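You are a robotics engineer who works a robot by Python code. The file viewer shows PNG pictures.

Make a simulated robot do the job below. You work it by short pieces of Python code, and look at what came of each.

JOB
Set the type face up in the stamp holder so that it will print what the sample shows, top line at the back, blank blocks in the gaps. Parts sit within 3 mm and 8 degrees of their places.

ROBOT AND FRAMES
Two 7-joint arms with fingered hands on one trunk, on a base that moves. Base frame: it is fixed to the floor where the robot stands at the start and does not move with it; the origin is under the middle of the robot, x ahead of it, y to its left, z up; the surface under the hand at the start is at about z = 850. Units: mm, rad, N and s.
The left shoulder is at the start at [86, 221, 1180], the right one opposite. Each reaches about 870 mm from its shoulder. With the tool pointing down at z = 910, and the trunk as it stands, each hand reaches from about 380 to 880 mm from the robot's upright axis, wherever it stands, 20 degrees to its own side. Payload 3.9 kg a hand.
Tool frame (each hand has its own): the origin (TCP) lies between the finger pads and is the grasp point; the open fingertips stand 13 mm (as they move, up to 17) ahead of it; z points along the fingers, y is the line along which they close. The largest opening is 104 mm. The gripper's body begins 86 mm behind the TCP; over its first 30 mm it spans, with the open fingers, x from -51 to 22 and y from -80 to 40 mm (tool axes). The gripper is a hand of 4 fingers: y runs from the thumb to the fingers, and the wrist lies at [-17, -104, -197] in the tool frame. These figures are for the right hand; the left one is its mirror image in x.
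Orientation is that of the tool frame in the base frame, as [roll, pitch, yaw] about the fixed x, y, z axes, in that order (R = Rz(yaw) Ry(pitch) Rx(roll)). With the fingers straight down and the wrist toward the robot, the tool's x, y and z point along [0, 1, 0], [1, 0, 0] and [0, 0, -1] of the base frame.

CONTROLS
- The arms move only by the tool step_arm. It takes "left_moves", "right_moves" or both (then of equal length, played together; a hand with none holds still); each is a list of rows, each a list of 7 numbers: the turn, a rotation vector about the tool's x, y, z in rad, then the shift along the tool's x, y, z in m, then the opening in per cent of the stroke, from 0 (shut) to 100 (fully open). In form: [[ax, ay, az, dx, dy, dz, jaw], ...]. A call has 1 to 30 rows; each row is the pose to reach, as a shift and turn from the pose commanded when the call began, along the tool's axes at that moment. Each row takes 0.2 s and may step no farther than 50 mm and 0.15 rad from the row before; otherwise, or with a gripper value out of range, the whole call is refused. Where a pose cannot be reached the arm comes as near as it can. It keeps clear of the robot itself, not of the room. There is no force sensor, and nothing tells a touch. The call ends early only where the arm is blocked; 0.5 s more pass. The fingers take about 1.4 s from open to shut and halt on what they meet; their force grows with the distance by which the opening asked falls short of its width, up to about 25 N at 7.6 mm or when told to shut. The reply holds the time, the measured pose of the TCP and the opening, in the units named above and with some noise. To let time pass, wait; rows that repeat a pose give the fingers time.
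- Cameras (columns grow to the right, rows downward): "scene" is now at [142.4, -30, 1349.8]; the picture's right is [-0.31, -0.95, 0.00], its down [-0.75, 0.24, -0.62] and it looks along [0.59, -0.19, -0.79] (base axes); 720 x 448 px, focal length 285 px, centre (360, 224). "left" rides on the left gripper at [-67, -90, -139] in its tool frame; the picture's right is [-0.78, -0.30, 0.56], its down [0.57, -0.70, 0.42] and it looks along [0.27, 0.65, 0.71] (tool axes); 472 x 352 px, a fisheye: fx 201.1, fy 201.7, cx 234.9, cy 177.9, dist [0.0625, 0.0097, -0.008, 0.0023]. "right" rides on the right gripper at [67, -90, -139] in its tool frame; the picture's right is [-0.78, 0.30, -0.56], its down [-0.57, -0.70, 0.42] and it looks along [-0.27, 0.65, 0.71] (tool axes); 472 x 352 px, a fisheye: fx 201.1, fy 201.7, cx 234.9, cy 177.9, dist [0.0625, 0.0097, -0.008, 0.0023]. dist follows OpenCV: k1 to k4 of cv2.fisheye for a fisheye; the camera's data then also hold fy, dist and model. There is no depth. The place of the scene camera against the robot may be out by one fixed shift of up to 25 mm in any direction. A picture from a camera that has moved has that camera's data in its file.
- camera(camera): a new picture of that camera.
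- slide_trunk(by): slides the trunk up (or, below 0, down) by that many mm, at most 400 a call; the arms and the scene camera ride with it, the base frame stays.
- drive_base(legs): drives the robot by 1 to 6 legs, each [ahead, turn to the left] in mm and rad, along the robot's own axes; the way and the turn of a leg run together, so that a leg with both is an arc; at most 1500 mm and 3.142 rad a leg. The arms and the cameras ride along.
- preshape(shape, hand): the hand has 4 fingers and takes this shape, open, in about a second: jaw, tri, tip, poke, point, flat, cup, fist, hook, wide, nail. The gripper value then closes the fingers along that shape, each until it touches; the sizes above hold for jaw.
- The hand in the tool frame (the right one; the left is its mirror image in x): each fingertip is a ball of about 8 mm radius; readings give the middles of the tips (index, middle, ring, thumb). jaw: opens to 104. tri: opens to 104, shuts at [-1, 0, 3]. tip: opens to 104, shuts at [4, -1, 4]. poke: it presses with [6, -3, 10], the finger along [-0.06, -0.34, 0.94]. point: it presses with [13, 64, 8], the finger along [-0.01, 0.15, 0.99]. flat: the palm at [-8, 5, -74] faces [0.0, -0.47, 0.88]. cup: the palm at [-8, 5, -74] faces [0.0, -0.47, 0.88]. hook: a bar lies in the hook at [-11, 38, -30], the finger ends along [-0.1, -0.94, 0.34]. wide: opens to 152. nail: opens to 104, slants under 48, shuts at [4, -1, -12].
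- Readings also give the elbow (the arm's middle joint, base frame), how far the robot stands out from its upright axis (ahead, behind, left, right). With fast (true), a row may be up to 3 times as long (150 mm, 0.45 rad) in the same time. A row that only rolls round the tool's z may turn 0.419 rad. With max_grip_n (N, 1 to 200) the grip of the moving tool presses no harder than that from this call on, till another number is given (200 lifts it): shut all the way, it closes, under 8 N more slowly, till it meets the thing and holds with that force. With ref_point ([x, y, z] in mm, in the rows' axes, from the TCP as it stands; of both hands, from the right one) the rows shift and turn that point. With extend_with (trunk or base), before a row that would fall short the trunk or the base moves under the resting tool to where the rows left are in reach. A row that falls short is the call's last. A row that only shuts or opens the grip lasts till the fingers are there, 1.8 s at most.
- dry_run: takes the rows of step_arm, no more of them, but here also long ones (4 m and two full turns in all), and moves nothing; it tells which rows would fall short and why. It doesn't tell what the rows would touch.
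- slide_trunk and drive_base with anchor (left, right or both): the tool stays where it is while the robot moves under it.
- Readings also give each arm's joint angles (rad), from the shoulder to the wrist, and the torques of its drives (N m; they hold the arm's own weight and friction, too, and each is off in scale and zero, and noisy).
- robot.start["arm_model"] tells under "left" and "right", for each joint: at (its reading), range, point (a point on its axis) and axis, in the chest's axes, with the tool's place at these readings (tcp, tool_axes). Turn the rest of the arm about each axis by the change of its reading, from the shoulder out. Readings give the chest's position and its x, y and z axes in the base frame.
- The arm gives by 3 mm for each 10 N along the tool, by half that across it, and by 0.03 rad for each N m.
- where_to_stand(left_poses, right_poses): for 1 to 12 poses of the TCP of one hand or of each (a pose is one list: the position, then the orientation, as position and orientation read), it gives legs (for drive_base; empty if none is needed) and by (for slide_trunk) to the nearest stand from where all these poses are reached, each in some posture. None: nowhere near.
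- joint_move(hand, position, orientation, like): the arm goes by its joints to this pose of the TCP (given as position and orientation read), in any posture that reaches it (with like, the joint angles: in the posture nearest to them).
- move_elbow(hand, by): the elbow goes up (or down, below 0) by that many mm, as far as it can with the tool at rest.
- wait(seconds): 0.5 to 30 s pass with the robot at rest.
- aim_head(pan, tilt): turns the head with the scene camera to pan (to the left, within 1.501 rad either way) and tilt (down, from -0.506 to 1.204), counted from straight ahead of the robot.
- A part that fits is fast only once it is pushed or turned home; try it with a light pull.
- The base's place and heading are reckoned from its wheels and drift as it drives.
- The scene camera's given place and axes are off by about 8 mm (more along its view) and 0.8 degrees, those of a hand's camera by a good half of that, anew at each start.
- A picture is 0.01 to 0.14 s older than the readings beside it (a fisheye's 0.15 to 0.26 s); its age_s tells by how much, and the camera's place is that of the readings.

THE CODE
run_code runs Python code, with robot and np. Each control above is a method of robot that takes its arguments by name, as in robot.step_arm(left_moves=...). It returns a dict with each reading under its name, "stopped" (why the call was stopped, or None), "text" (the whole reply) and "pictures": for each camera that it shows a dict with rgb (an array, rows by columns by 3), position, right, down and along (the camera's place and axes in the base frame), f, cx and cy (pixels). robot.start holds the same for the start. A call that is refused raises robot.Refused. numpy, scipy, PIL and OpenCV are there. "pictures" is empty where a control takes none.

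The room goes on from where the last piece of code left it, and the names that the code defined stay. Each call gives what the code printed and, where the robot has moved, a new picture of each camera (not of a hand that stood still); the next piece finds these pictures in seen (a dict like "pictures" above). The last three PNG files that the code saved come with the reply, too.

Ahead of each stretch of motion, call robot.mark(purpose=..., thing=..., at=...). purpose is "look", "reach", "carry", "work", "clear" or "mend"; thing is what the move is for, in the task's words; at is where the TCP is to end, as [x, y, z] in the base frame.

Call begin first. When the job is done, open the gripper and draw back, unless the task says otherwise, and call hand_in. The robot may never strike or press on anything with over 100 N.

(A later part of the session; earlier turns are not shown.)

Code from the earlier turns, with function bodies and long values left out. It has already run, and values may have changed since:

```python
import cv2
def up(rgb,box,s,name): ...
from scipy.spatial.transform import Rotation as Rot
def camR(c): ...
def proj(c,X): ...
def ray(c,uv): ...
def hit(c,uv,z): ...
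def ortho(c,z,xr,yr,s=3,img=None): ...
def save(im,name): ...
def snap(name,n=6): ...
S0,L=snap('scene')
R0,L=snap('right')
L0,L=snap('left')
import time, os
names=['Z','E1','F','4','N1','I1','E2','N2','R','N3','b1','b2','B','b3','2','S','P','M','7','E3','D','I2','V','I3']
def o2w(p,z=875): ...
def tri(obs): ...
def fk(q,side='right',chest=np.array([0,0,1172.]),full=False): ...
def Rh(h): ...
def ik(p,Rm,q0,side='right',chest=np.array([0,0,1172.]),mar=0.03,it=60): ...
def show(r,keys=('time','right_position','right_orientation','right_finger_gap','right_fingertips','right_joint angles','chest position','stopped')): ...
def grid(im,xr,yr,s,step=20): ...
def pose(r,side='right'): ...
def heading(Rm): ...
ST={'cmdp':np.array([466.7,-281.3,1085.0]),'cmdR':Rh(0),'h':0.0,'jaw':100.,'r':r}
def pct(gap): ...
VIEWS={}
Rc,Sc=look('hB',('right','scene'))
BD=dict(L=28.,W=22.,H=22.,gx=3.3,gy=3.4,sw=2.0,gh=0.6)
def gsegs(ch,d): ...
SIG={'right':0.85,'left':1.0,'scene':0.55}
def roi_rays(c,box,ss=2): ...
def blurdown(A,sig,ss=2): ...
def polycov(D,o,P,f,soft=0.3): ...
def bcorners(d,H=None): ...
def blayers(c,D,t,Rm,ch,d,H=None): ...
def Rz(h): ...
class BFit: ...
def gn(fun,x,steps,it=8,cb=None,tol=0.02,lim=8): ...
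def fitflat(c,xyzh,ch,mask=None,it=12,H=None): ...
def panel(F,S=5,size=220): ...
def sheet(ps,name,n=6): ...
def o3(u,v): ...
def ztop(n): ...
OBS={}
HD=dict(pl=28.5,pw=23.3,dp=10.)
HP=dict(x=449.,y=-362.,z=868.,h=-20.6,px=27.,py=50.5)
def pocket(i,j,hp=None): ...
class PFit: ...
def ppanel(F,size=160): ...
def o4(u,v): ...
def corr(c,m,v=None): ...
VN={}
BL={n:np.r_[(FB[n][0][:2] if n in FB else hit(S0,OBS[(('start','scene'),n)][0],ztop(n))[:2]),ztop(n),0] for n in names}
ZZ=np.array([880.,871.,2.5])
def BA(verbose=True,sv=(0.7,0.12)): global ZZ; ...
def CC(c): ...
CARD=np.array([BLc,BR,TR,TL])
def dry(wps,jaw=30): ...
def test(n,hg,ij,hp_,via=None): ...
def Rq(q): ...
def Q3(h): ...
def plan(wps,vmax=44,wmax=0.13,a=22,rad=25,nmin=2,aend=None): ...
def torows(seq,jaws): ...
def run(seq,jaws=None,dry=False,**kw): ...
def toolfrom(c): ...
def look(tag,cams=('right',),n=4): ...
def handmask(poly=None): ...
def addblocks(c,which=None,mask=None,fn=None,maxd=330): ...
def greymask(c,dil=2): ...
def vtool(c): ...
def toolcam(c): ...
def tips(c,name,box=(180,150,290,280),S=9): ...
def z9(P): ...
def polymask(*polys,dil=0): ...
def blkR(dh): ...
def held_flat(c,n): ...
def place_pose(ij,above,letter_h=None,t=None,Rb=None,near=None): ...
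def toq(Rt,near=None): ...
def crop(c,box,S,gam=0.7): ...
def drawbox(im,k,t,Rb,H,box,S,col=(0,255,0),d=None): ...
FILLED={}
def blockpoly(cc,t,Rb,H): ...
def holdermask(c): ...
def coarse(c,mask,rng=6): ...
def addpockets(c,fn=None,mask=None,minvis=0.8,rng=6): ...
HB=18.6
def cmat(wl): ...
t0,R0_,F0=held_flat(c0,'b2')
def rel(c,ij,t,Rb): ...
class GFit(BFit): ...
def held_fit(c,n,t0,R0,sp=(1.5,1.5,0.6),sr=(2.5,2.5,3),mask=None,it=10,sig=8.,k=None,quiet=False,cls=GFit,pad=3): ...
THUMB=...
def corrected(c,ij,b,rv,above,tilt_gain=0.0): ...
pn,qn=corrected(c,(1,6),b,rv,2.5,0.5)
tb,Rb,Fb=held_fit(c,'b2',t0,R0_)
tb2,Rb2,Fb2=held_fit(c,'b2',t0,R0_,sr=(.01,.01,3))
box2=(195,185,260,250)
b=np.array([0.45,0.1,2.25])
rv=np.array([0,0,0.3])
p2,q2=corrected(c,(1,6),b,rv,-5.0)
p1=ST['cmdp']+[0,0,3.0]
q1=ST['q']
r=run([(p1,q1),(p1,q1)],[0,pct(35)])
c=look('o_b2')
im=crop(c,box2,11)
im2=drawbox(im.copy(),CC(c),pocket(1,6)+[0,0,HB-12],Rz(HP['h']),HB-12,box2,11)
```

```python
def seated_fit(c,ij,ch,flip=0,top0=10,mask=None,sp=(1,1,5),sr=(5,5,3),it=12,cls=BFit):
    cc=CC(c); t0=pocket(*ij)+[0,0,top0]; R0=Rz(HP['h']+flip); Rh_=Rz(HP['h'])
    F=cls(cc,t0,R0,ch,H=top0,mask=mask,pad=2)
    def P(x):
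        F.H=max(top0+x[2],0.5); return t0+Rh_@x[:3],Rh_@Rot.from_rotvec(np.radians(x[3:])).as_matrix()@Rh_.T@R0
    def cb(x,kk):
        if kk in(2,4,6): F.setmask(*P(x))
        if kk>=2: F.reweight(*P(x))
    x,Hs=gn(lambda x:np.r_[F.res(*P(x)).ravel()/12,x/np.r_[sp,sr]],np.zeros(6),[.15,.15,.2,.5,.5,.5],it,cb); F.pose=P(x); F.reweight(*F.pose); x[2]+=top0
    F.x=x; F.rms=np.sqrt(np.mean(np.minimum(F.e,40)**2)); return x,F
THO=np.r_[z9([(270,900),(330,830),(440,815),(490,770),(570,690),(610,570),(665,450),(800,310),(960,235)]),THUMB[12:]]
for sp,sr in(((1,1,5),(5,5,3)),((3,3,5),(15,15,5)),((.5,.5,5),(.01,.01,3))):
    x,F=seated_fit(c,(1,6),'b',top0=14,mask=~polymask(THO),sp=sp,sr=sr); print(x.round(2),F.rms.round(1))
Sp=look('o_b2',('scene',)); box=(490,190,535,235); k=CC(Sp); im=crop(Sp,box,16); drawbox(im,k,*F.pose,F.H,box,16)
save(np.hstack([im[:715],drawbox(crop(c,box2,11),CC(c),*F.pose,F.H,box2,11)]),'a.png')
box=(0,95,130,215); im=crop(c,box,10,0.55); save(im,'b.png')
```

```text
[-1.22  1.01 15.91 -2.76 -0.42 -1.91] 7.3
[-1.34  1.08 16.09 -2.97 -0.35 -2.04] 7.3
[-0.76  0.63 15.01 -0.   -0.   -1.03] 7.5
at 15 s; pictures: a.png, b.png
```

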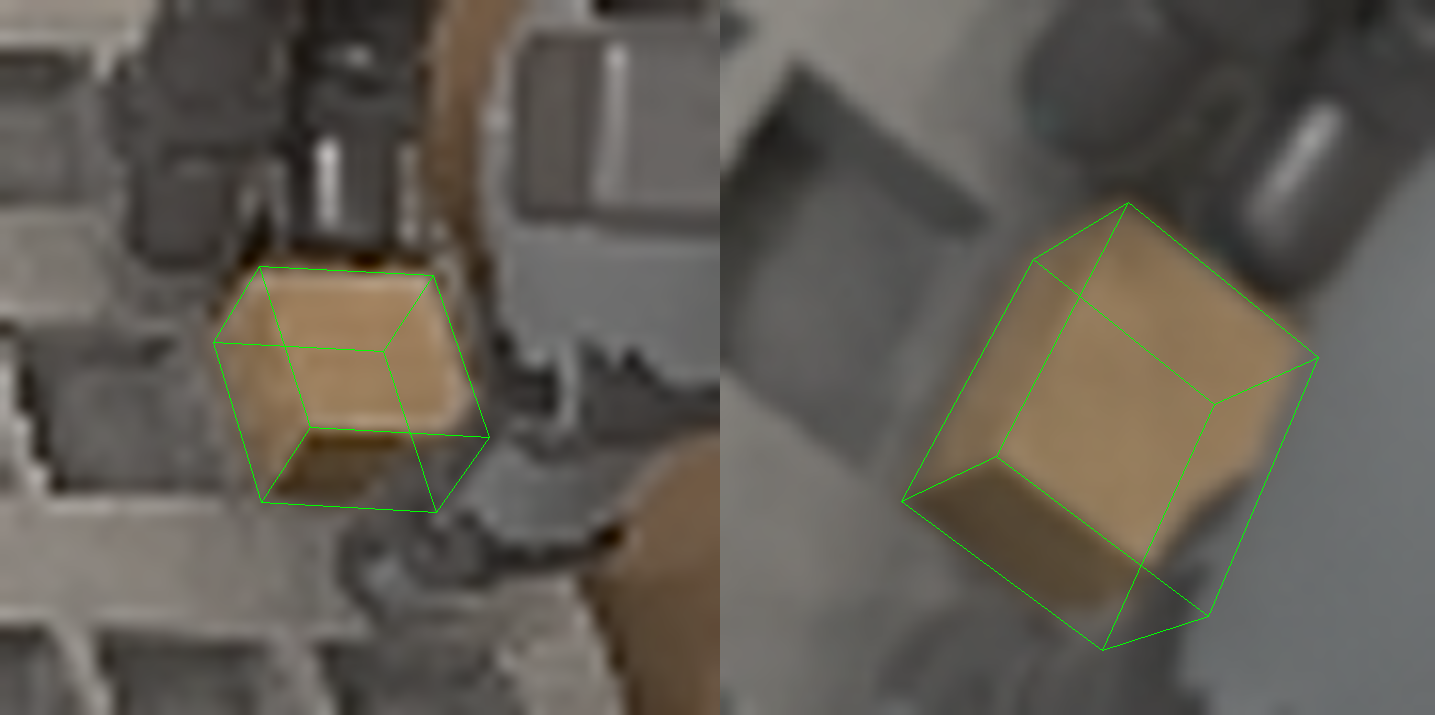

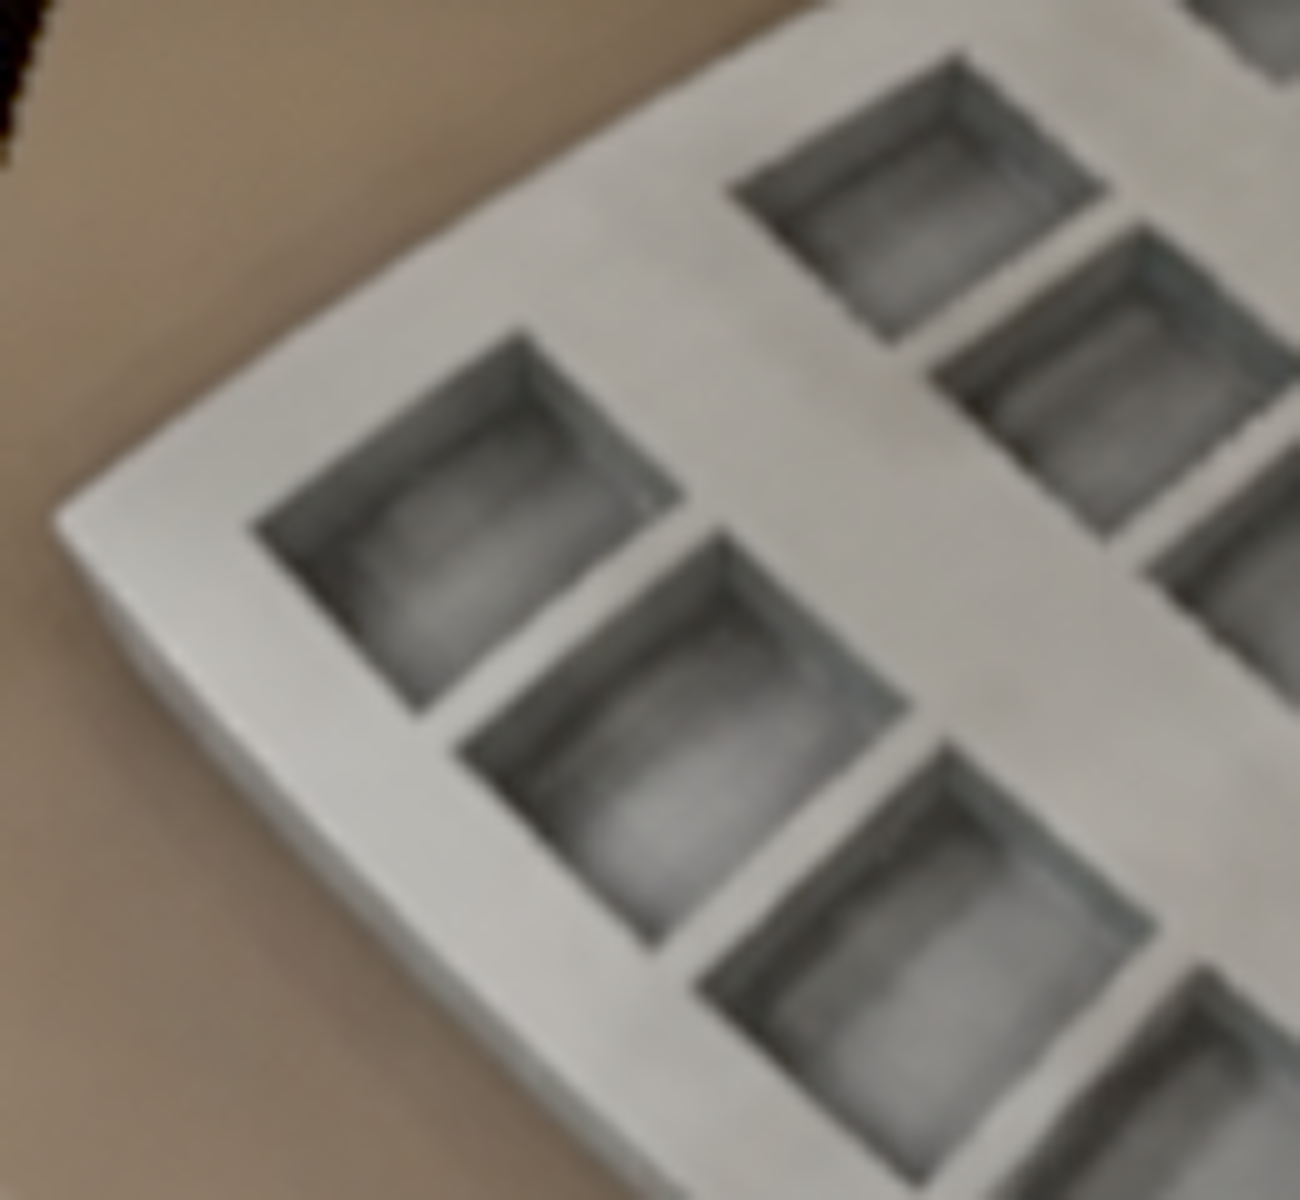

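```python
def wallimg(c,ij,which,s=14):
    cc=CC(c); Rh_=Rz(HP['h']); zs=np.arange(3,-22,-1/s); us=np.arange(-16,16,1/s); Zg,Ug=np.meshgrid(zs,us,indexing='ij')
    L=np.stack([np.full_like(Ug,HD['pl']/2),-Ug,Zg],-1) if which=='far' else np.stack([Ug,np.full_like(Ug,HD['pw']/2),Zg],-1)
    uv=proj(cc,L@Rh_.T+pocket(*ij)).astype(np.float32); im=cv2.remap(c['rgb'],uv[...,0],uv[...,1],cv2.INTER_CUBIC); pr=im.mean(-1)[:,int(10*s):int(22*s)].mean(1)
    im=np.clip((im-20)*3.2,0,255).astype(np.uint8).copy()
    for z in range(0,-22,-2): cv2.line(im,(0,int((3-z)*s)),(14,int((3-z)*s)),(255,255,0),1); cv2.putText(im,str(-z),(16,int((3-z)*s)+4),0,0.4,(255,255,0),1)
    return im,pr[::s].round().astype(int)
ims=[]
for ij,w in(((2,0),'left'),((1,0),'left'),((2,1),'left'),((2,0),'far'),((1,2),'far'),((1,3),'far'),((0,2),'far'),((0,3),'far'),((1,4),'far')):
    im,pr=wallimg(c,ij,w); ims.append(im); print(ij,w,pr[3:].tolist())
save(np.vstack([np.hstack(ims[i:i+3]) for i in(0,3,6)]),'a.png')
```

```text
(2, 0) left [70, 44, 34, 32, 31, 28, 25, 23, 20, 19, 21, 26, 30, 33, 36, 38, 40, 42, 43, 44, 45, 47]
(1, 0) left [67, 44, 32, 30, 30, 29, 28, 25, 21, 18, 18, 21, 24, 27, 29, 31, 33, 35, 38, 42, 46, 51]
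(2, 1) left [69, 45, 32, 30, 29, 27, 25, 22, 19, 17, 18, 20, 25, 30, 35, 38, 39, 38, 37, 38, 39, 41]
(2, 0) far [72, 55, 44, 40, 39, 40, 41, 42, 42, 43, 43, 44, 46, 49, 53, 57, 61, 64, 65, 65, 65, 64]
(1, 2) far [67, 46, 33, 31, 31, 31, 30, 30, 32, 33, 34, 36, 38, 41, 43, 45, 46, 47, 48, 49, 50, 51]
(1, 3) far [76, 55, 45, 42, 42, 42, 41, 43, 47, 50, 52, 52, 53, 54, 56, 57, 59, 61, 62, 63, 64, 64]
(0, 2) far [81, 59, 49, 48, 49, 48, 48, 50, 54, 59, 61, 63, 65, 67, 68, 69, 70, 71, 72, 73, 74, 75]
(0, 3) far [85, 63, 53, 51, 51, 51, 50, 50, 53, 57, 58, 60, 62, 64, 66, 69, 71, 73, 74, 74, 75, 76]
(1, 4) far [75, 56, 45, 42, 42, 42, 41, 43, 47, 51, 53, 54, 54, 55, 55, 56, 56, 57, 57, 58, 57, 57]
at 15 s; pictures: a.png
```

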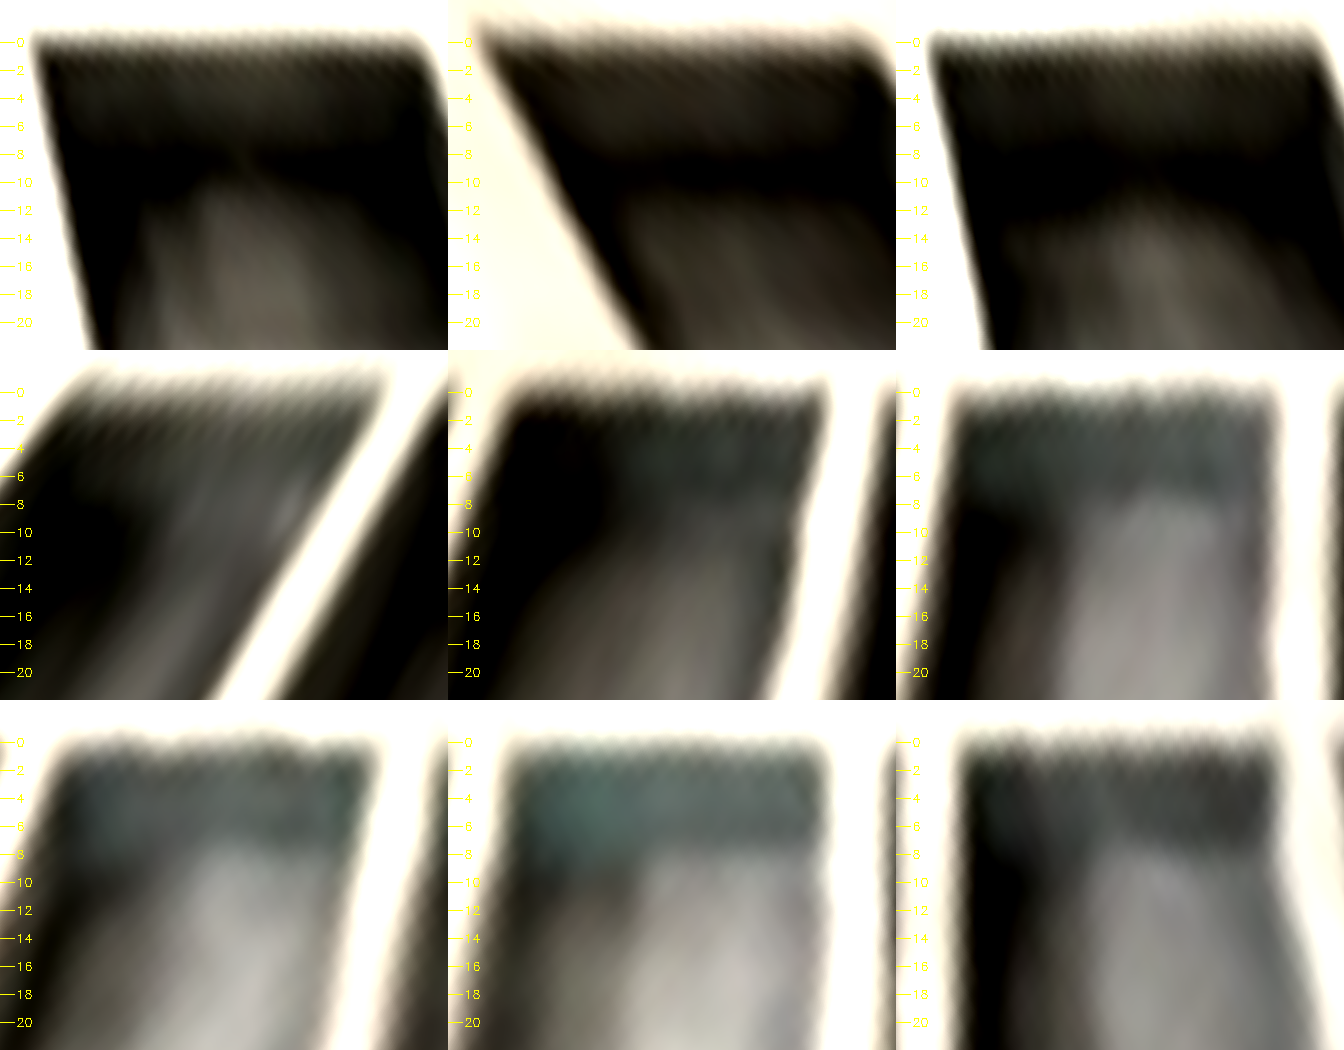

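```python
def speck(c,uv,R=3):
    I=c['rgb'][...,2]; u,v=np.round(uv).astype(int)
    for _ in range(2):
        P=I[v-R:v+R+1,u-R:u+R+1]; w=np.clip(P-np.median(P)-0.3*(P.max()-np.median(P)),0,None); V,U=np.mgrid[v-R:v+R+1,u-R:u+R+1]
        m=np.array([(w*U).sum(),(w*V).sum()])/w.sum(); u,v=np.round(m).astype(int)
    return m
sS=CC(S0); sR=CC(R0); sL=CC(L0)
for a,b in(((760,355),(766,378)),((926,704),(920,698)),((1005,795),(993,780)),((1229,890),(1201,868)),((690,774),(703,765))):
    obs=[(sS,speck(S0,proj(S0,o2w(a)))),(sR,speck(R0,proj(R0,o2w(b))))]; X=tri(obs); out=[X.round(1)]
    for k in(('start','left'),('p_b2','right'),('o_b2','right'),('hB','right')):
        cc=CC(VIEWS[k]); uv=proj(cc,X)
        if 8<uv[0]<460 and 8<uv[1]<344 and np.hypot(*(uv-[235,178]))<232 and not(k[1]=='right' and handmask()[int(uv[1]),int(uv[0])]):
            m=speck(cc,uv); X2=tri(obs+[(cc,m)]); out.append((k[0],X2.round(1),(proj(cc,X2)-m).round(1)))
    print(out)
print(ZZ,HP)
for tag in('p_b2','p2_b2'):
    cq=VIEWS[(tag,'right')]
    for Hh in(18.6,19.6,20.6,21.6,22.6):
        HB=Hh; print(tag,Hh,end=''); held_fit(cq,'b2',t0,R0_)
HB=18.6
```

```text
[array([ 578.7, -127.2,  849.2]), ('start', array([ 579. , -127.2,  849. ]), array([0. , 0.1]))]
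[array([ 407.1, -209. ,  849.9]), ('hB', array([ 407.1, -208.9,  849.6]), array([ 0.1, -0.1]))]
[array([ 362.6, -248.3,  849.8]), ('hB', array([ 362.5, -248.3,  849. ]), array([ 0.2, -0.3]))]
Traceback (most recent call last):
  File "code32", line 9, in <module>
    obs=[(sS,speck(S0,proj(S0,o2w(a)))),(sR,speck(R0,proj(R0,o2w(b))))]; X=tri(obs); out=[X.round(1)]
                                            ~~~~~^^^^^^^^^^^^^^^^^^^^
  File "code32", line 5, in speck
    m=np.array([(w*U).sum(),(w*V).sum()])/w.sum(); u,v=np.round(m).astype(int)
                 ~^~
ValueError: operands could not be broadcast together with shapes (6,7) (7,7)
at 15 s; pictures: none, as the robot has not moved
```

```python
print(ZZ,HP)
for tag in('p_b2','p2_b2'):
    cq=VIEWS[(tag,'right')]
    for Hh in(18.6,19.6,20.6,21.6,22.6):
        HB=Hh; print(tag,Hh,end=''); held_fit(cq,'b2',t0,R0_)
HB=20.6
# side faces of free blocks, unwrapped
def sideimg(c,n,face,s=12):
    cc=CC(c); Rb=Rz(BL[n][3]); zs=np.arange(4,-30,-1/s); us=np.arange(-18,18,1/s); Zg,Ug=np.meshgrid(zs,us,indexing='ij')
    nn={0:(1,0),1:(0,1),2:(-1,0),3:(0,-1)}[face]; d=(BD['L'] if face%2==0 else BD['W'])/2-0.2
    L=np.stack([nn[0]*d-nn[1]*Ug,nn[1]*d+nn[0]*Ug,Zg],-1); uv=proj(cc,L@Rb.T+BL[n][:3]).astype(np.float32); im=cv2.remap(c['rgb'],uv[...,0],uv[...,1],cv2.INTER_CUBIC)
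    im=np.clip(im*2,0,255).astype(np.uint8).copy()
    for z in range(0,-30,-2): cv2.line(im,(0,int((4-z)*s)),(90,int((4-z)*s)),(255,255,0),1); cv2.putText(im,str(-z),(2,int((4-z)*s)),0,0.4,(255,255,0),1)
    return im
g=VIEWS[('g_b2','right')]; pq=VIEWS[('pre_b2','right')]
ims=[sideimg(g,'Z',2),sideimg(g,'N1',3),sideimg(g,'P',1),sideimg(Rc,'E2',1),sideimg(Rc,'Z',2),sideimg(pq,'b2',1)]
save(np.vstack([np.hstack(ims[:3]),np.hstack(ims[3:])]),'a.png')
```

```text
[881.60861798 873.00435923   1.67439214] {'x': np.float64(442.33590101853906), 'y': np.float64(-360.50845799645236), 'z': np.float64(869.6000637893737), 'h': np.float64(-21.41637455484543), 'px': np.float64(26.950637042108323), 'py': np.float64(49.9582523486482)}
p_b2 18.6 held change [-1.58  0.69 -0.51  2.22  3.71  2.17] bottom [-0.36 -0.01 -0.57] e 4.9
p_b2 19.6 held change [-1.68  0.93 -0.42  2.16  2.66  1.81] bottom [-0.76  0.21 -0.46] e 4.7
p_b2 20.6 held change [-1.76  1.1  -0.46  2.25  1.88  1.57] bottom [-1.07  0.3  -0.49] e 4.6
p_b2 21.6 held change [-1.89  1.32 -0.3   2.05  1.03  1.35] bottom [-1.49  0.55 -0.32] e 4.6
p_b2 22.6 held change [-2.1   1.7   0.2   1.39  0.14  1.16] bottom [-2.04  1.15  0.19] e 4.6
p2_b2 18.6 held change [-1.54  1.14 -0.1   1.31  1.22  1.41] bottom [-1.14  0.72 -0.11] e 4.2
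p2_b2 19.6 held change [-1.52  1.12 -0.28  1.21  0.32  1.34] bottom [-1.4   0.71 -0.29] e 4.2
p2_b2 20.6 held change [-1.71  1.44  0.11  0.8  -0.38  1.21] bottom [-1.85  1.15  0.1 ] e 4.3
p2_b2 21.6 held change [-1.79  1.56  0.2   0.64 -1.15  1.13] bottom [-2.22  1.32  0.2 ] e 4.4
p2_b2 22.6 held change [-1.73  1.55  0.16  0.21 -2.    1.12] bottom [-2.51  1.46  0.15] e 4.5
at 15 s; pictures: a.png
```

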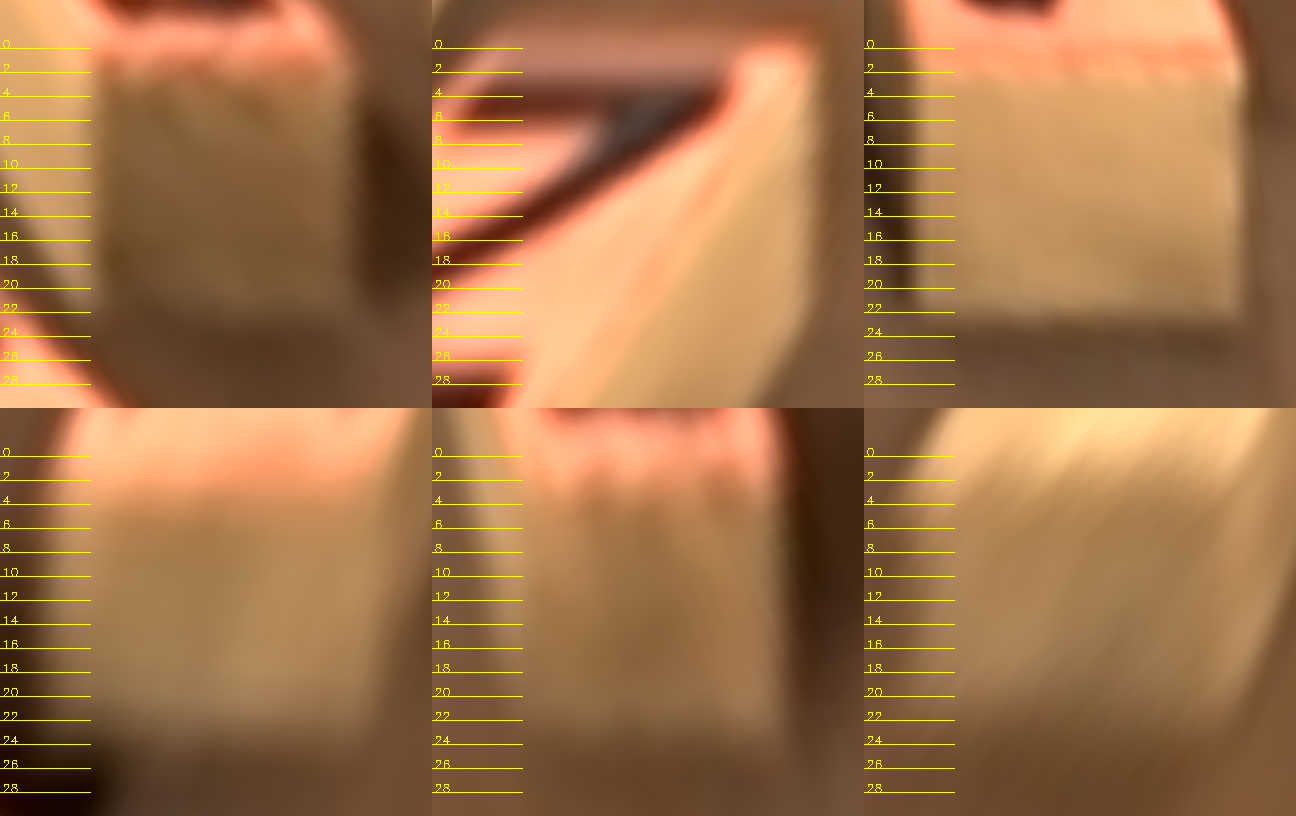

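```python
BD.update(H=23.5,rt=2.0); HB=21.7; HD['dp']=7.5
def blayers(c,D,t,Rm,ch,d,H=None):
    o=Rm.T@(c['position']-t); Dl=D@Rm; T,Bt=bcorners(d,H); f=c['f']; rt=0 if ch=='b' else d['rt']; M=T-[0,0,rt]
    top=polycov(Dl,o,T,f); Ls=[]; rub=np.zeros(D.shape[:2])
    for i in range(4):
        j=(i+1)%4; m=(T[i]+T[j])/2; n=m/np.linalg.norm(m)
        if (o-m)@n>0.5:
            a=polycov(Dl,o,np.array([T[i],T[j],Bt[j],Bt[i]]),f); w=polycov(Dl,o,np.array([M[i],M[j],Bt[j],Bt[i]]),f) if rt else a
            Ls.append(w); rub=rub+np.clip(a-w,0,1)
        else: Ls.append(np.zeros(D.shape[:2]))
    g=np.zeros(D.shape[:2]); S=gsegs(ch,d)
    if len(S):
        for gh in (0.,2*d['gh']):
            tt=(gh-o[2])/Dl[...,2]; X=o[0]+Dl[...,0]*tt; Y=o[1]+Dl[...,1]*tt; dist=np.full(X.shape,1e9)
            for a,b in S:
                e=b-a; s=np.clip(((X-a[0])*e[0]+(Y-a[1])*e[1])/(e@e),0,1); dist=np.minimum(dist,np.hypot(X-a[0]-s*e[0],Y-a[1]-s*e[1]))
            g=np.maximum(g,np.clip((d['sw']/2-dist)*f/np.linalg.norm(o)/0.6+0.5,0,1))
    return [top*(1-g),g]+[l*(1-g) for l in Ls]+[rub*(1-g)]
sets=[(VIEWS[(tg,'right')],n) for tg,ns in(('hB',['Z','E1','N1','I1','E2','2','S','P','M']),('pre_b2',['Z','N1','2','S','P']),('g_b2',['Z','N1','2','S','P'])) for n in ns]
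keys=['L','W','H','gx','gy','sw','gh','rt']; poses={i:BL[n].copy() for i,(cq,n) in enumerate(sets)}
t00=time.time()
for rep in range(5):
    Fs=[]
    for i,(cq,n) in enumerate(sets):
        poses[i],e,F=fitflat(CC(cq),poses[i],n[0],mask=~(greymask(cq)|handmask()),it=5); Fs.append(F)
    def fun(x):
        d=dict(zip(keys,x[:8])); out=[]
        for F in Fs: F.sig=x[8]; out.append(F.res(*F.pose,d).ravel())
        return np.concatenate(out)
    x,_=gn(fun,[BD[k] for k in keys]+[SIG['right']],[.2,.2,.4,.03,.03,.1,.1,.15,.03],it=3)
    BD.update(zip(keys,map(float,x[:8]))); SIG['right']=float(x[8]); print({k:round(v,2) for k,v in BD.items()},round(x[8],2),np.mean([np.sqrt(np.mean(np.minimum(F.e,40)**2)) for F in Fs]).round(2))
for tg,n in(('hB','b1'),('hB','b2'),('pre_b2','b1'),('pre_b2','b2'),('g_b2','b1')):
    cq=VIEWS[(tg,'right')]; xx,e,F=fitflat(CC(cq),BL[n],'b',mask=~(greymask(cq)|handmask()),H=HB); F.H=None
    x,_=gn(lambda x:F.res(F.pose[0]+[x[3],x[4],0],F.pose[1],dict(BD,L=x[0],W=x[1],H=x[2])).ravel(),[26.7,21.7,21.7,0,0],[.2,.2,.4,.2,.2]); print(tg,n,x.round(2))
print(time.time()-t00)
```

```text
{'L': 26.48, 'W': 21.6, 'H': 21.99, 'gx': 3.17, 'gy': 3.52, 'sw': 2.41, 'gh': 0.87, 'rt': 2.28} 0.8 11.02
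{'L': 26.42, 'W': 21.58, 'H': 21.81, 'gx': 3.18, 'gy': 3.54, 'sw': 2.44, 'gh': 0.85, 'rt': 2.4} 0.79 10.38
{'L': 26.4, 'W': 21.58, 'H': 21.77, 'gx': 3.18, 'gy': 3.54, 'sw': 2.45, 'gh': 0.84, 'rt': 2.46} 0.79 10.35
{'L': 26.38, 'W': 21.57, 'H': 21.77, 'gx': 3.18, 'gy': 3.55, 'sw': 2.46, 'gh': 0.83, 'rt': 2.5} 0.8 10.35
{'L': 26.38, 'W': 21.57, 'H': 21.77, 'gx': 3.18, 'gy': 3.55, 'sw': 2.47, 'gh': 0.83, 'rt': 2.54} 0.8 10.35
hB b1 [27.23 22.06 18.35 -0.05  0.14]
hB b2 [27.01 21.73 18.79 -0.14  0.19]
pre_b2 b1 [27.08 21.99 20.1  -0.03  0.16]
pre_b2 b2 [27.08 22.15 19.52 -0.24  0.25]
g_b2 b1 [27.06 21.97 19.64  0.04  0.18]
112.2646074295044
at 15 s; pictures: none, as the robot has not moved
```

```python
BD.update(H=22.0); HB=20.0
_bc=bcorners
BDb=dict(BD,L=27.05,W=21.95)
_init=BFit.__init__
def _init2(s,c,t,Rm,ch,d=None,H=None,mask=None,pad=3): _init(s,c,t,Rm,ch,(BDb if ch=='b' else BD) if d is None else d,H,mask,pad)
BFit.__init__=_init2
def refit_all():
    for k in list(OBS):
        v,n=k
        if isinstance(n,tuple): continue
        cq=VIEWS[v]; cc=CC(cq); mask=None if v[0]=='start' else ~(greymask(cq)|(handmask() if v[0]!='hB' else False))
        x,e,F=fitflat(cc,BL[n],n[0],mask=mask,it=5,H=HB if n[0]=='b' else None); OBS[k]=(proj(cc,x[:3]),x[3])
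refit_all(); BA()
print({n:BL[n].round(1).tolist() for n in names})
for sp,sr in(((1,1,5),(5,5,3)),((.3,.3,5),(.01,.01,3))):
    x,F=seated_fit(c,(1,6),'b',top0=14,mask=~polymask(THO),sp=sp,sr=sr); print(x.round(2),F.rms.round(1))
for k in VIEWS:
    if k[1]=='right' and 'cmd' in VIEWS[k]:
        cq=VIEWS[k]; pv=vtool(cq)[0]; print(k[0],'vis-cmd',(pv-cq['cmd'][0]).round(1),'read-vis',(pose(cq['r'])[0]-pv).round(1),'cam-vis',(toolfrom(cq)[0]-pv).round(1))
```

```text
right [ 3.23 -3.34  1.57  0.17 -0.04 -0.39] sd [1.95 1.87 1.87 0.08 0.09 0.08]
left [ 0.99  2.85 -0.91  0.14 -0.29 -0.33] sd [2.05 2.07 2.11 0.19 0.2  0.17]
scene [-6.39  5.74 28.24  0.38 -0.04 -0.11] sd [2.24 2.43 2.24 0.16 0.16 0.14]
z [881.7 872.8   2. ] [2.3 2.3 0.3] {'x': 442.28, 'y': -360.48, 'z': 869.24, 'h': -21.43, 'px': 26.97, 'py': 49.99} [1.72 1.63 2.29 0.1  0.06 0.13]
('g_b2', 'right') 9 rms 0.04 [ 0.16 -0.24 -0.1  -0.02  0.01 -0.04]
('hB', 'right') 12 rms 0.05 [-0.26  0.16 -1.34  0.1   0.03 -0.04]
('i_b2', 'right') 18 rms 0.09 [ 0.3   0.63  0.02 -0.03 -0.03  0.08]
('o_b2', 'right') 18 rms 0.08 [ 0.33  0.59 -0.11  0.    0.    0.08]
('p2_b2', 'right') 18 rms 0.09 [-0.27 -0.16  0.01  0.04  0.   -0.07]
('p_b2', 'right') 19 rms 0.09 [ 0.23 -1.01  0.3  -0.09 -0.   -0.11]
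('pre_b2', 'right') 9 rms 0.06 [ 0.17  0.09  1.07  0.02 -0.04  0.05]
('start', 'left') 23 rms 0.08 [ 0.05  0.16 -0.05  0.02 -0.03 -0.04]
('start', 'right') 36 rms 0.08 [-0.48 -0.23  0.23  0.    0.02 -0.01]
('start', 'scene') 45 rms 0.14 [-0.01  0.01  0.06  0.02 -0.   -0.  ]
{'Z': [733.3, 74.1, 881.7, -9.1], 'E1': [724.4, 23.1, 881.7, 174.9], 'F': [715.5, -28.3, 881.7, -16.3], '4': [685.4, -98.1, 881.7, 88.6], 'N1': [693.7, 120.4, 881.7, 102.5], 'I1': [677.5, 67.6, 881.7, -14.0], 'E2': [657.6, 34.6, 881.7, -6.2], 'N2': [648.6, -16.6, 881.7, -16.2], 'R': [618.7, -117.7, 872.8, -39.4], 'N3': [577.5, -163.3, 872.8, -42.4], 'b1': [649.3, 151.2, 879.7, 1.0], 'b2': [617.9, 104.1, 879.7, -35.0], 'B': [610.0, 52.9, 881.7, 140.8], 'b3': [581.8, -5.3, 879.7, -5.4], '2': [562.4, 110.6, 881.7, -148.4], 'S': [541.3, 159.8, 881.7, -5.4], 'P': [523.4, 57.7, 881.7, -5.4], 'M': [514.5, 6.6, 881.7, -16.2], '7': [505.9, -44.9, 881.7, -4.1], 'E3': [474.3, 171.2, 881.7, 174.7], 'D': [465.4, 120.2, 881.7, -4.6], 'I2': [443.4, 75.3, 881.7, 93.5], 'V': [447.9, 17.8, 881.7, -8.8], 'I3': [419.3, -110.9, 872.8, 64.6]}
[-0.92  0.78 15.48 -2.46  0.47 -1.9 ] 7.4
[-0.22  0.28 14.31 -0.   -0.   -1.06] 7.5
pre_b2 vis-cmd [ 0.3 -1.4  1.1] read-vis [-1.5  0.7  0. ] cam-vis [-0.2  0.9  0.6]
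g_b2 vis-cmd [ 0.7 -0.6  1.1] read-vis [-0.3 -0.6 -0.7] cam-vis [-0.2  0.  -0.3]
p_b2 vis-cmd [ 0.9 -1.3  0.9] read-vis [-0.6  0.2  1.1] cam-vis [-1.3 -0.1 -0.4]
p2_b2 vis-cmd [ 1.3 -0.7  1.2] read-vis [-1.8  0.3 -0.7] cam-vis [ 0.  -0.3  0.2]
i_b2 vis-cmd [ 1.4 -0.3  4.8] read-vis [-0.5  0.2 -0.2] cam-vis [0.4 0.6 0. ]
o_b2 vis-cmd [ 1.4 -0.1  1.4] read-vis [-0.4  0.1 -0.1] cam-vis [ 0.5  0.5 -0. ]
at 15 s; pictures: none, as the robot has not moved
```

```python
FILLED[(1,6)]=('b2',0)
OFF=np.array([0.7,-0.8,1.1])   # where the tool ends up against its command
def grasp_pose(n,hh,xoff=-0.8,dz=-0.5,tilt=(0,0)):
    q=np.array([hh,tilt[0],tilt[1]],float); return BL[n][:3]+[0,0,dz]-Rq(q)@[xoff,0.3,0]-OFF,q
def chain(*parts):
    """dry-run a whole pick and place from here, thinned to 30 rows"""
    keep=dict(ST); seq=[]
    for wps in parts:
        s=plan(wps); seq+=s[1::2] if len(s)%2==0 else s[::2]; ST.update(cmdp=s[-1][0],q=s[-1][1])
    ST.update(keep)
    while len(seq)>30: del seq[int(np.argmin([np.linalg.norm(seq[i+1][0]-seq[i-1][0])+5*abs(seq[i+1][1][0]-seq[i-1][1][0]) for i in range(1,len(seq)-1)]))+1]
    return len(seq),run(seq,dry=True)[:330]
def over(p,z): return np.r_[np.array(p)[:2],z]
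g,qg=grasp_pose('B',BL['B'][3]-90); pp=pocket(0,6)+[0,0,25]; qp=HP['h']-90
w1=[(over(ST['cmdp'],930),ST['q']),(over(g,935),qg),(g+[0,0,22],qg)]
print(chain(w1,[(g,qg)],[(over(g,935),qg),(over(pp,930),qp),(pp,qp)]))
seq=plan(w1,rad=[24,25]); print(len(seq),run(seq,dry=True))
```

```text
(23, 'every row is in reach')
16 every row is in reach
at 15 s; pictures: scene
```

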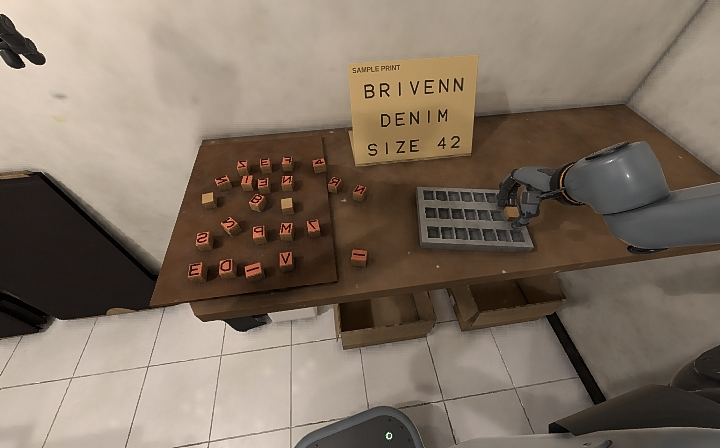

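```python
SPH=[((-17,-104,-197),58),((-17,-70,-150),48),((-15,-30,-100),45),((-15,15,-90),38),((67,-90,-139),32),((-15,45,-50),32),((0,-45,-45),25),((-35,0,-60),20),((0,25,0),20),((0,-25,0),12)]
CP=np.array([CARD[0]*(1-a)*(1-b)+CARD[1]*a*(1-b)+CARD[2]*a*b+CARD[3]*(1-a)*b for a in np.linspace(0,1,31) for b in np.linspace(0,1,23)])
def cardgap(seq): return round(min(np.linalg.norm(CP-(p+Rq(Q3(q))@np.array(s)),axis=1).min()-rr for p,q in seq for s,rr in SPH))
print('card gap',cardgap(seq))
robot.mark(purpose='reach',thing='type block B',at=g.round().tolist())
r=run(seq,[ST['jaw']]*3+[pct(32)]*(len(seq)-3)); c=look('pre_B'); print(r['right_fingertips'])
print(addblocks(c,fn='a.png')); BA(); tips(c,'b.png')
p,Rm=vtool(c); print('vis tool - cmd',(p-ST['cmdp']).round(1),(Rm.T@(BL['B'][:3]-p)).round(1),BL['B'][3]-heading(Rm))
```

```text
card gap 131
t 19.6 rows 16 p [607.7  54.1 903.5] err [-0.8  0.1  1.4] rot [-0.13  0.26 -0.06] gap 32.6 chest [0.1, 0.2, 1173.6] q [ 1.02  0.58 -1.03  1.65  0.98 -1.05  0.31]
 cam-derived tool - cmd [0.3 0.  1.4] [-0.09  0.14 -0.17]
[[8.4, 23.0, 4.1], [-11.0, 23.3, 3.8], [-30.5, -6.8, -54.3], [0.0, -24.8, 3.8]]
{'F': [-2.3, 0.8, -1.4], 'N2': [-2.6, 0.7, 0.2], 'b1': [-2.8, 1.6, 0.0], 'B': [0.2, 1.8, 1.3], 'b3': [-2.9, 1.0, -0.5], '2': [-2.6, 1.3, 0.3], 'S': [0.9, 2.5, -0.7], 'P': [-2.2, 1.1, 0.2], 'M': [-2.6, 1.0, -0.6], 'E3': [-2.0, 2.1, -0.2], 'D': [-2.4, 1.4, 0.9], 'I2': [-2.4, 1.6, -1.0]}
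right [ 3.9  -1.71  1.38  0.15 -0.03 -0.33] sd [1.36 1.13 1.61 0.08 0.08 0.07]
left [ 1.43  3.16 -1.68  0.2  -0.37 -0.34] sd [1.77 1.77 1.91 0.18 0.2  0.17]
scene [-4.480e+00  6.210e+00  2.736e+01  4.400e-01  2.000e-02 -9.000e-02] sd [1.5  1.96 1.93 0.15 0.15 0.13]
z [881.6 872.7   2. ] [2.2 2.3 0.3] {'x': 440.88, 'y': -361.46, 'z': 868.99, 'h': -21.37, 'px': 26.97, 'py': 50.0} [0.75 0.71 2.26 0.08 0.06 0.12]
('g_b2', 'right') 9 rms 0.04 [ 0.21 -0.19 -0.11 -0.02 -0.02 -0.04]
('hB', 'right') 12 rms 0.1 [-0.24  0.06 -1.39  0.1   0.01 -0.02]
('i_b2', 'right') 18 rms 0.09 [ 0.29  0.61  0.04 -0.03 -0.02  0.07]
('o_b2', 'right') 18 rms 0.08 [ 0.32  0.57 -0.09 -0.01  0.01  0.07]
('p2_b2', 'right') 18 rms 0.09 [-0.29 -0.18  0.03  0.03  0.01 -0.08]
('p_b2', 'right') 19 rms 0.09 [ 0.26 -1.06  0.36 -0.09 -0.   -0.12]
('pre_B', 'right') 12 rms 0.71 [0.03 0.19 0.31 0.01 0.01 0.07]
('pre_b2', 'right') 9 rms 0.06 [ 0.22  0.11  1.04  0.02 -0.07  0.05]
('start', 'left') 23 rms 0.11 [ 0.08  0.17 -0.09  0.02 -0.04 -0.04]
('start', 'right') 36 rms 0.09 [-0.6  -0.19 -0.11 -0.    0.08 -0.05]
('start', 'scene') 45 rms 0.14 [-0.01  0.01  0.06  0.02  0.   -0.  ]
vis tool - cmd [ 0.6 -0.1  1.1] [-0.6 -1.3 21.6] 90.4562326999692
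at 20 s; pictures: scene, right, a.png, b.png
```

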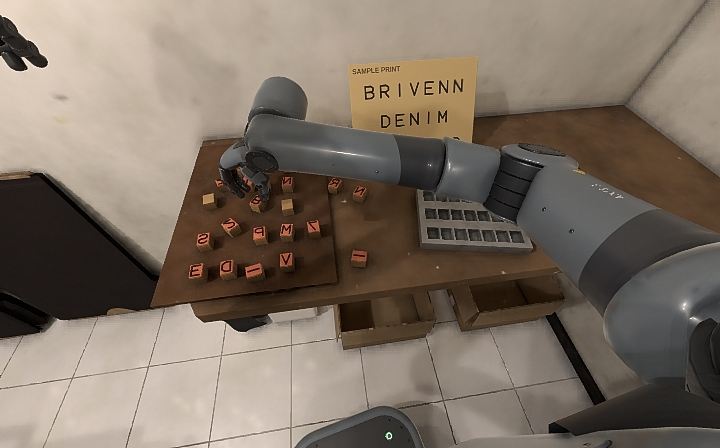

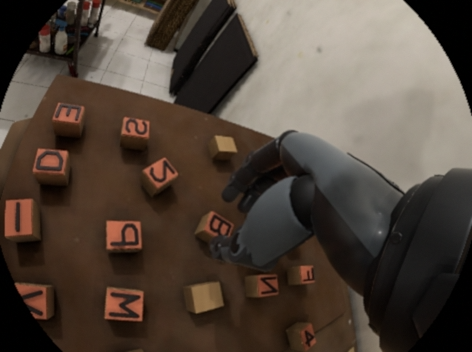

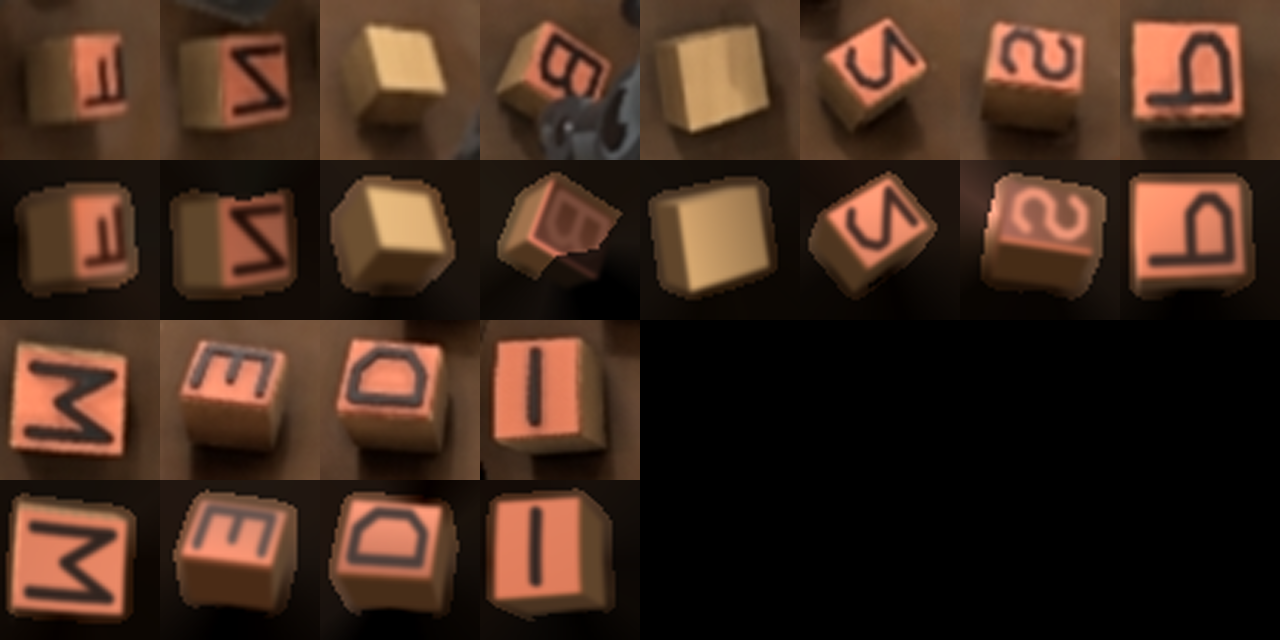

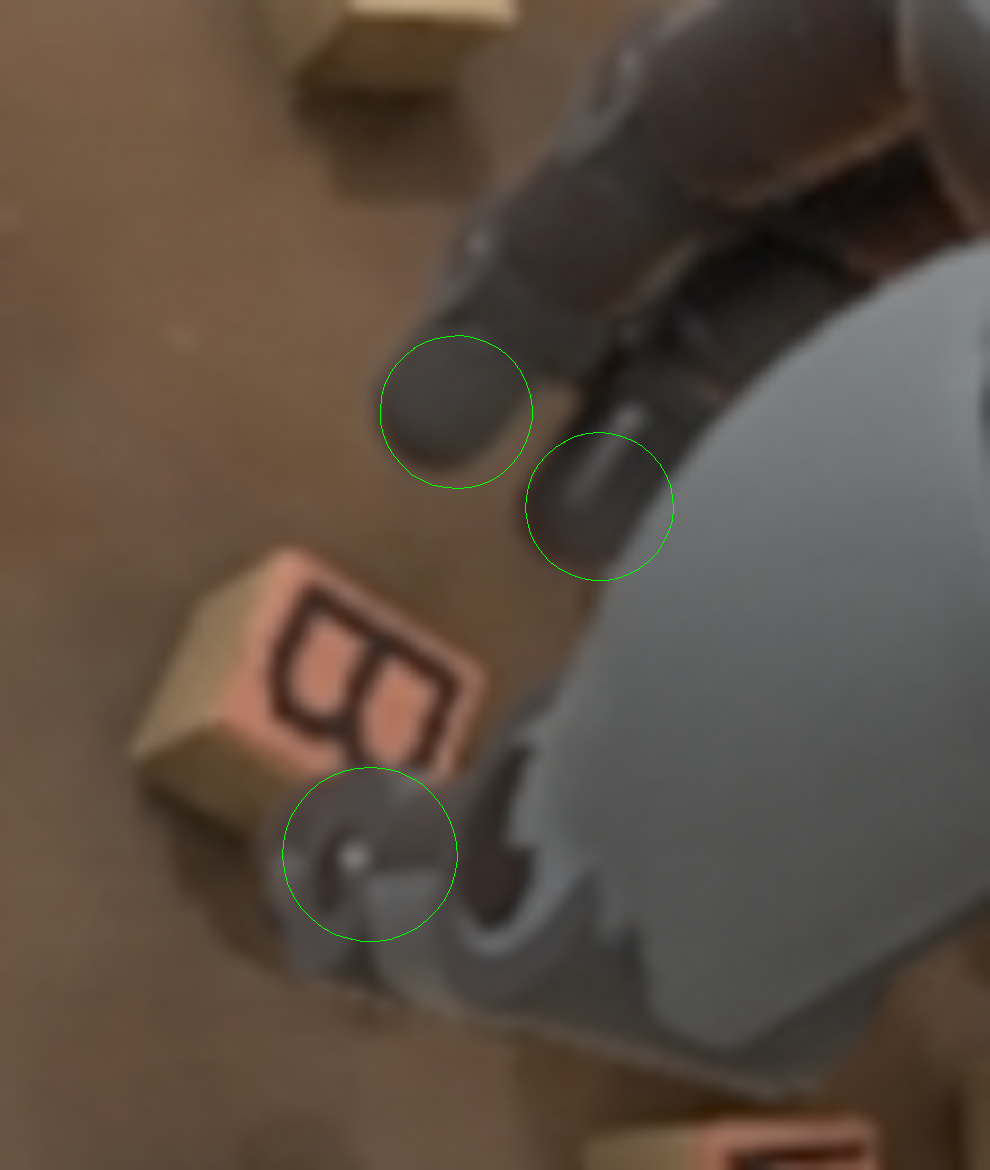

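```python
print(addblocks(c)); BA(False); print(addblocks(c)); BA()
p,Rm=vtool(c); print('vis tool - cmd',(p-ST['cmdp']).round(1),(Rm.T@(BL['B'][:3]-p)).round(1),BL['B'][3]-heading(Rm))
def tipcrop(c,box=(212,165,262,220),S=9,rad=7):
    k=toolcam(c); im=crop(c,box,S,0.55)
    for t in c['r']['right_fingertips'][:2]:
        X=np.array(t); d=X-k['position']; d/=np.linalg.norm(d); a=np.cross(d,[0,0,1]); a/=np.linalg.norm(a); b=np.cross(d,a); th=np.linspace(0,6.3,40)[:,None]
        uv=(proj(k,X+rad*(a*np.cos(th)+b*np.sin(th)))-box[:2]+0.5)*S; cv2.polylines(im,[uv.astype(np.int32)],False,(0,255,0),1)
    return im
ims=[tipcrop(VIEWS[(t,'right')],(217,150,267,205) if t=='start' else (212,165,262,220)) for t in('start','hB','pre_b2','pre_B','p_b2','o_b2')]
save(np.vstack([np.hstack(ims[:3]),np.hstack(ims[3:])]),'a.png')
```

```text
{'F': [0.0, -0.1, -0.8], 'N2': [-0.1, -0.1, 0.2], 'b1': [-0.8, 0.0, 0.2], 'B': [-1.0, -0.3, -1.0], 'b3': [-0.3, 0.0, -0.2], '2': [-0.5, -0.1, 0.1], 'S': [-0.7, -0.3, -0.5], 'P': [-0.5, -0.0, 0.2], 'M': [-0.2, -0.0, -0.5], 'E3': [-0.3, -0.3, -0.4], 'D': [-0.0, -0.1, 0.3]}
{'F': [0.2, -0.1, -0.8], 'N2': [0.0, -0.1, 0.1], 'b1': [-0.2, 0.1, 0.1], 'B': [-0.1, -0.0, -0.5], 'b3': [-0.1, -0.0, -0.2], '2': [-0.0, 0.1, 0.1], 'S': [-0.0, 0.1, -0.6], 'P': [-0.0, -0.0, 0.1], 'M': [0.1, -0.1, -0.6], 'E3': [0.1, 0.1, -0.2], 'D': [0.0, -0.0, 0.3]}
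right [ 4.36 -1.47  1.3   0.14 -0.   -0.34] sd [1.35 1.13 1.61 0.08 0.08 0.07]
left [ 1.51  3.65 -1.69  0.16 -0.39 -0.3 ] sd [1.77 1.77 1.91 0.18 0.2  0.17]
scene [-4.530e+00  6.070e+00  2.705e+01  4.500e-01 -1.000e-02 -8.000e-02] sd [1.5  1.96 1.93 0.15 0.15 0.13]
z [881.7 872.8   1.9] [2.2 2.3 0.3] {'x': 440.71, 'y': -361.82, 'z': 869.15, 'h': -21.37, 'px': 26.98, 'py': 50.01} [0.75 0.71 2.26 0.08 0.06 0.12]
('g_b2', 'right') 9 rms 0.04 [ 0.18 -0.21 -0.1  -0.03 -0.01 -0.04]
('hB', 'right') 12 rms 0.06 [-0.22  0.13 -1.35  0.09  0.02 -0.04]
('i_b2', 'right') 18 rms 0.09 [ 0.29  0.62  0.06 -0.03 -0.03  0.08]
('o_b2', 'right') 18 rms 0.08 [ 0.32  0.58 -0.08 -0.    0.    0.08]
('p2_b2', 'right') 18 rms 0.09 [-0.28 -0.17  0.04  0.04  0.   -0.07]
('p_b2', 'right') 19 rms 0.09 [ 0.27 -1.06  0.38 -0.09 -0.01 -0.11]
('pre_B', 'right') 12 rms 0.08 [ 0.15  0.17  0.22 -0.    0.02  0.01]
('pre_b2', 'right') 9 rms 0.06 [ 0.2   0.1   1.06  0.01 -0.06  0.06]
('start', 'left') 23 rms 0.1 [ 0.08  0.2  -0.09  0.02 -0.05 -0.04]
('start', 'right') 36 rms 0.09 [-0.66 -0.25 -0.16  0.02  0.07 -0.02]
('start', 'scene') 45 rms 0.14 [-0.01  0.01  0.06  0.02 -0.   -0.  ]
vis tool - cmd [ 0.6 -0.1  1.2] [-0.5 -2.1 21.6] 89.97750999752719
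at 20 s; pictures: a.png
```

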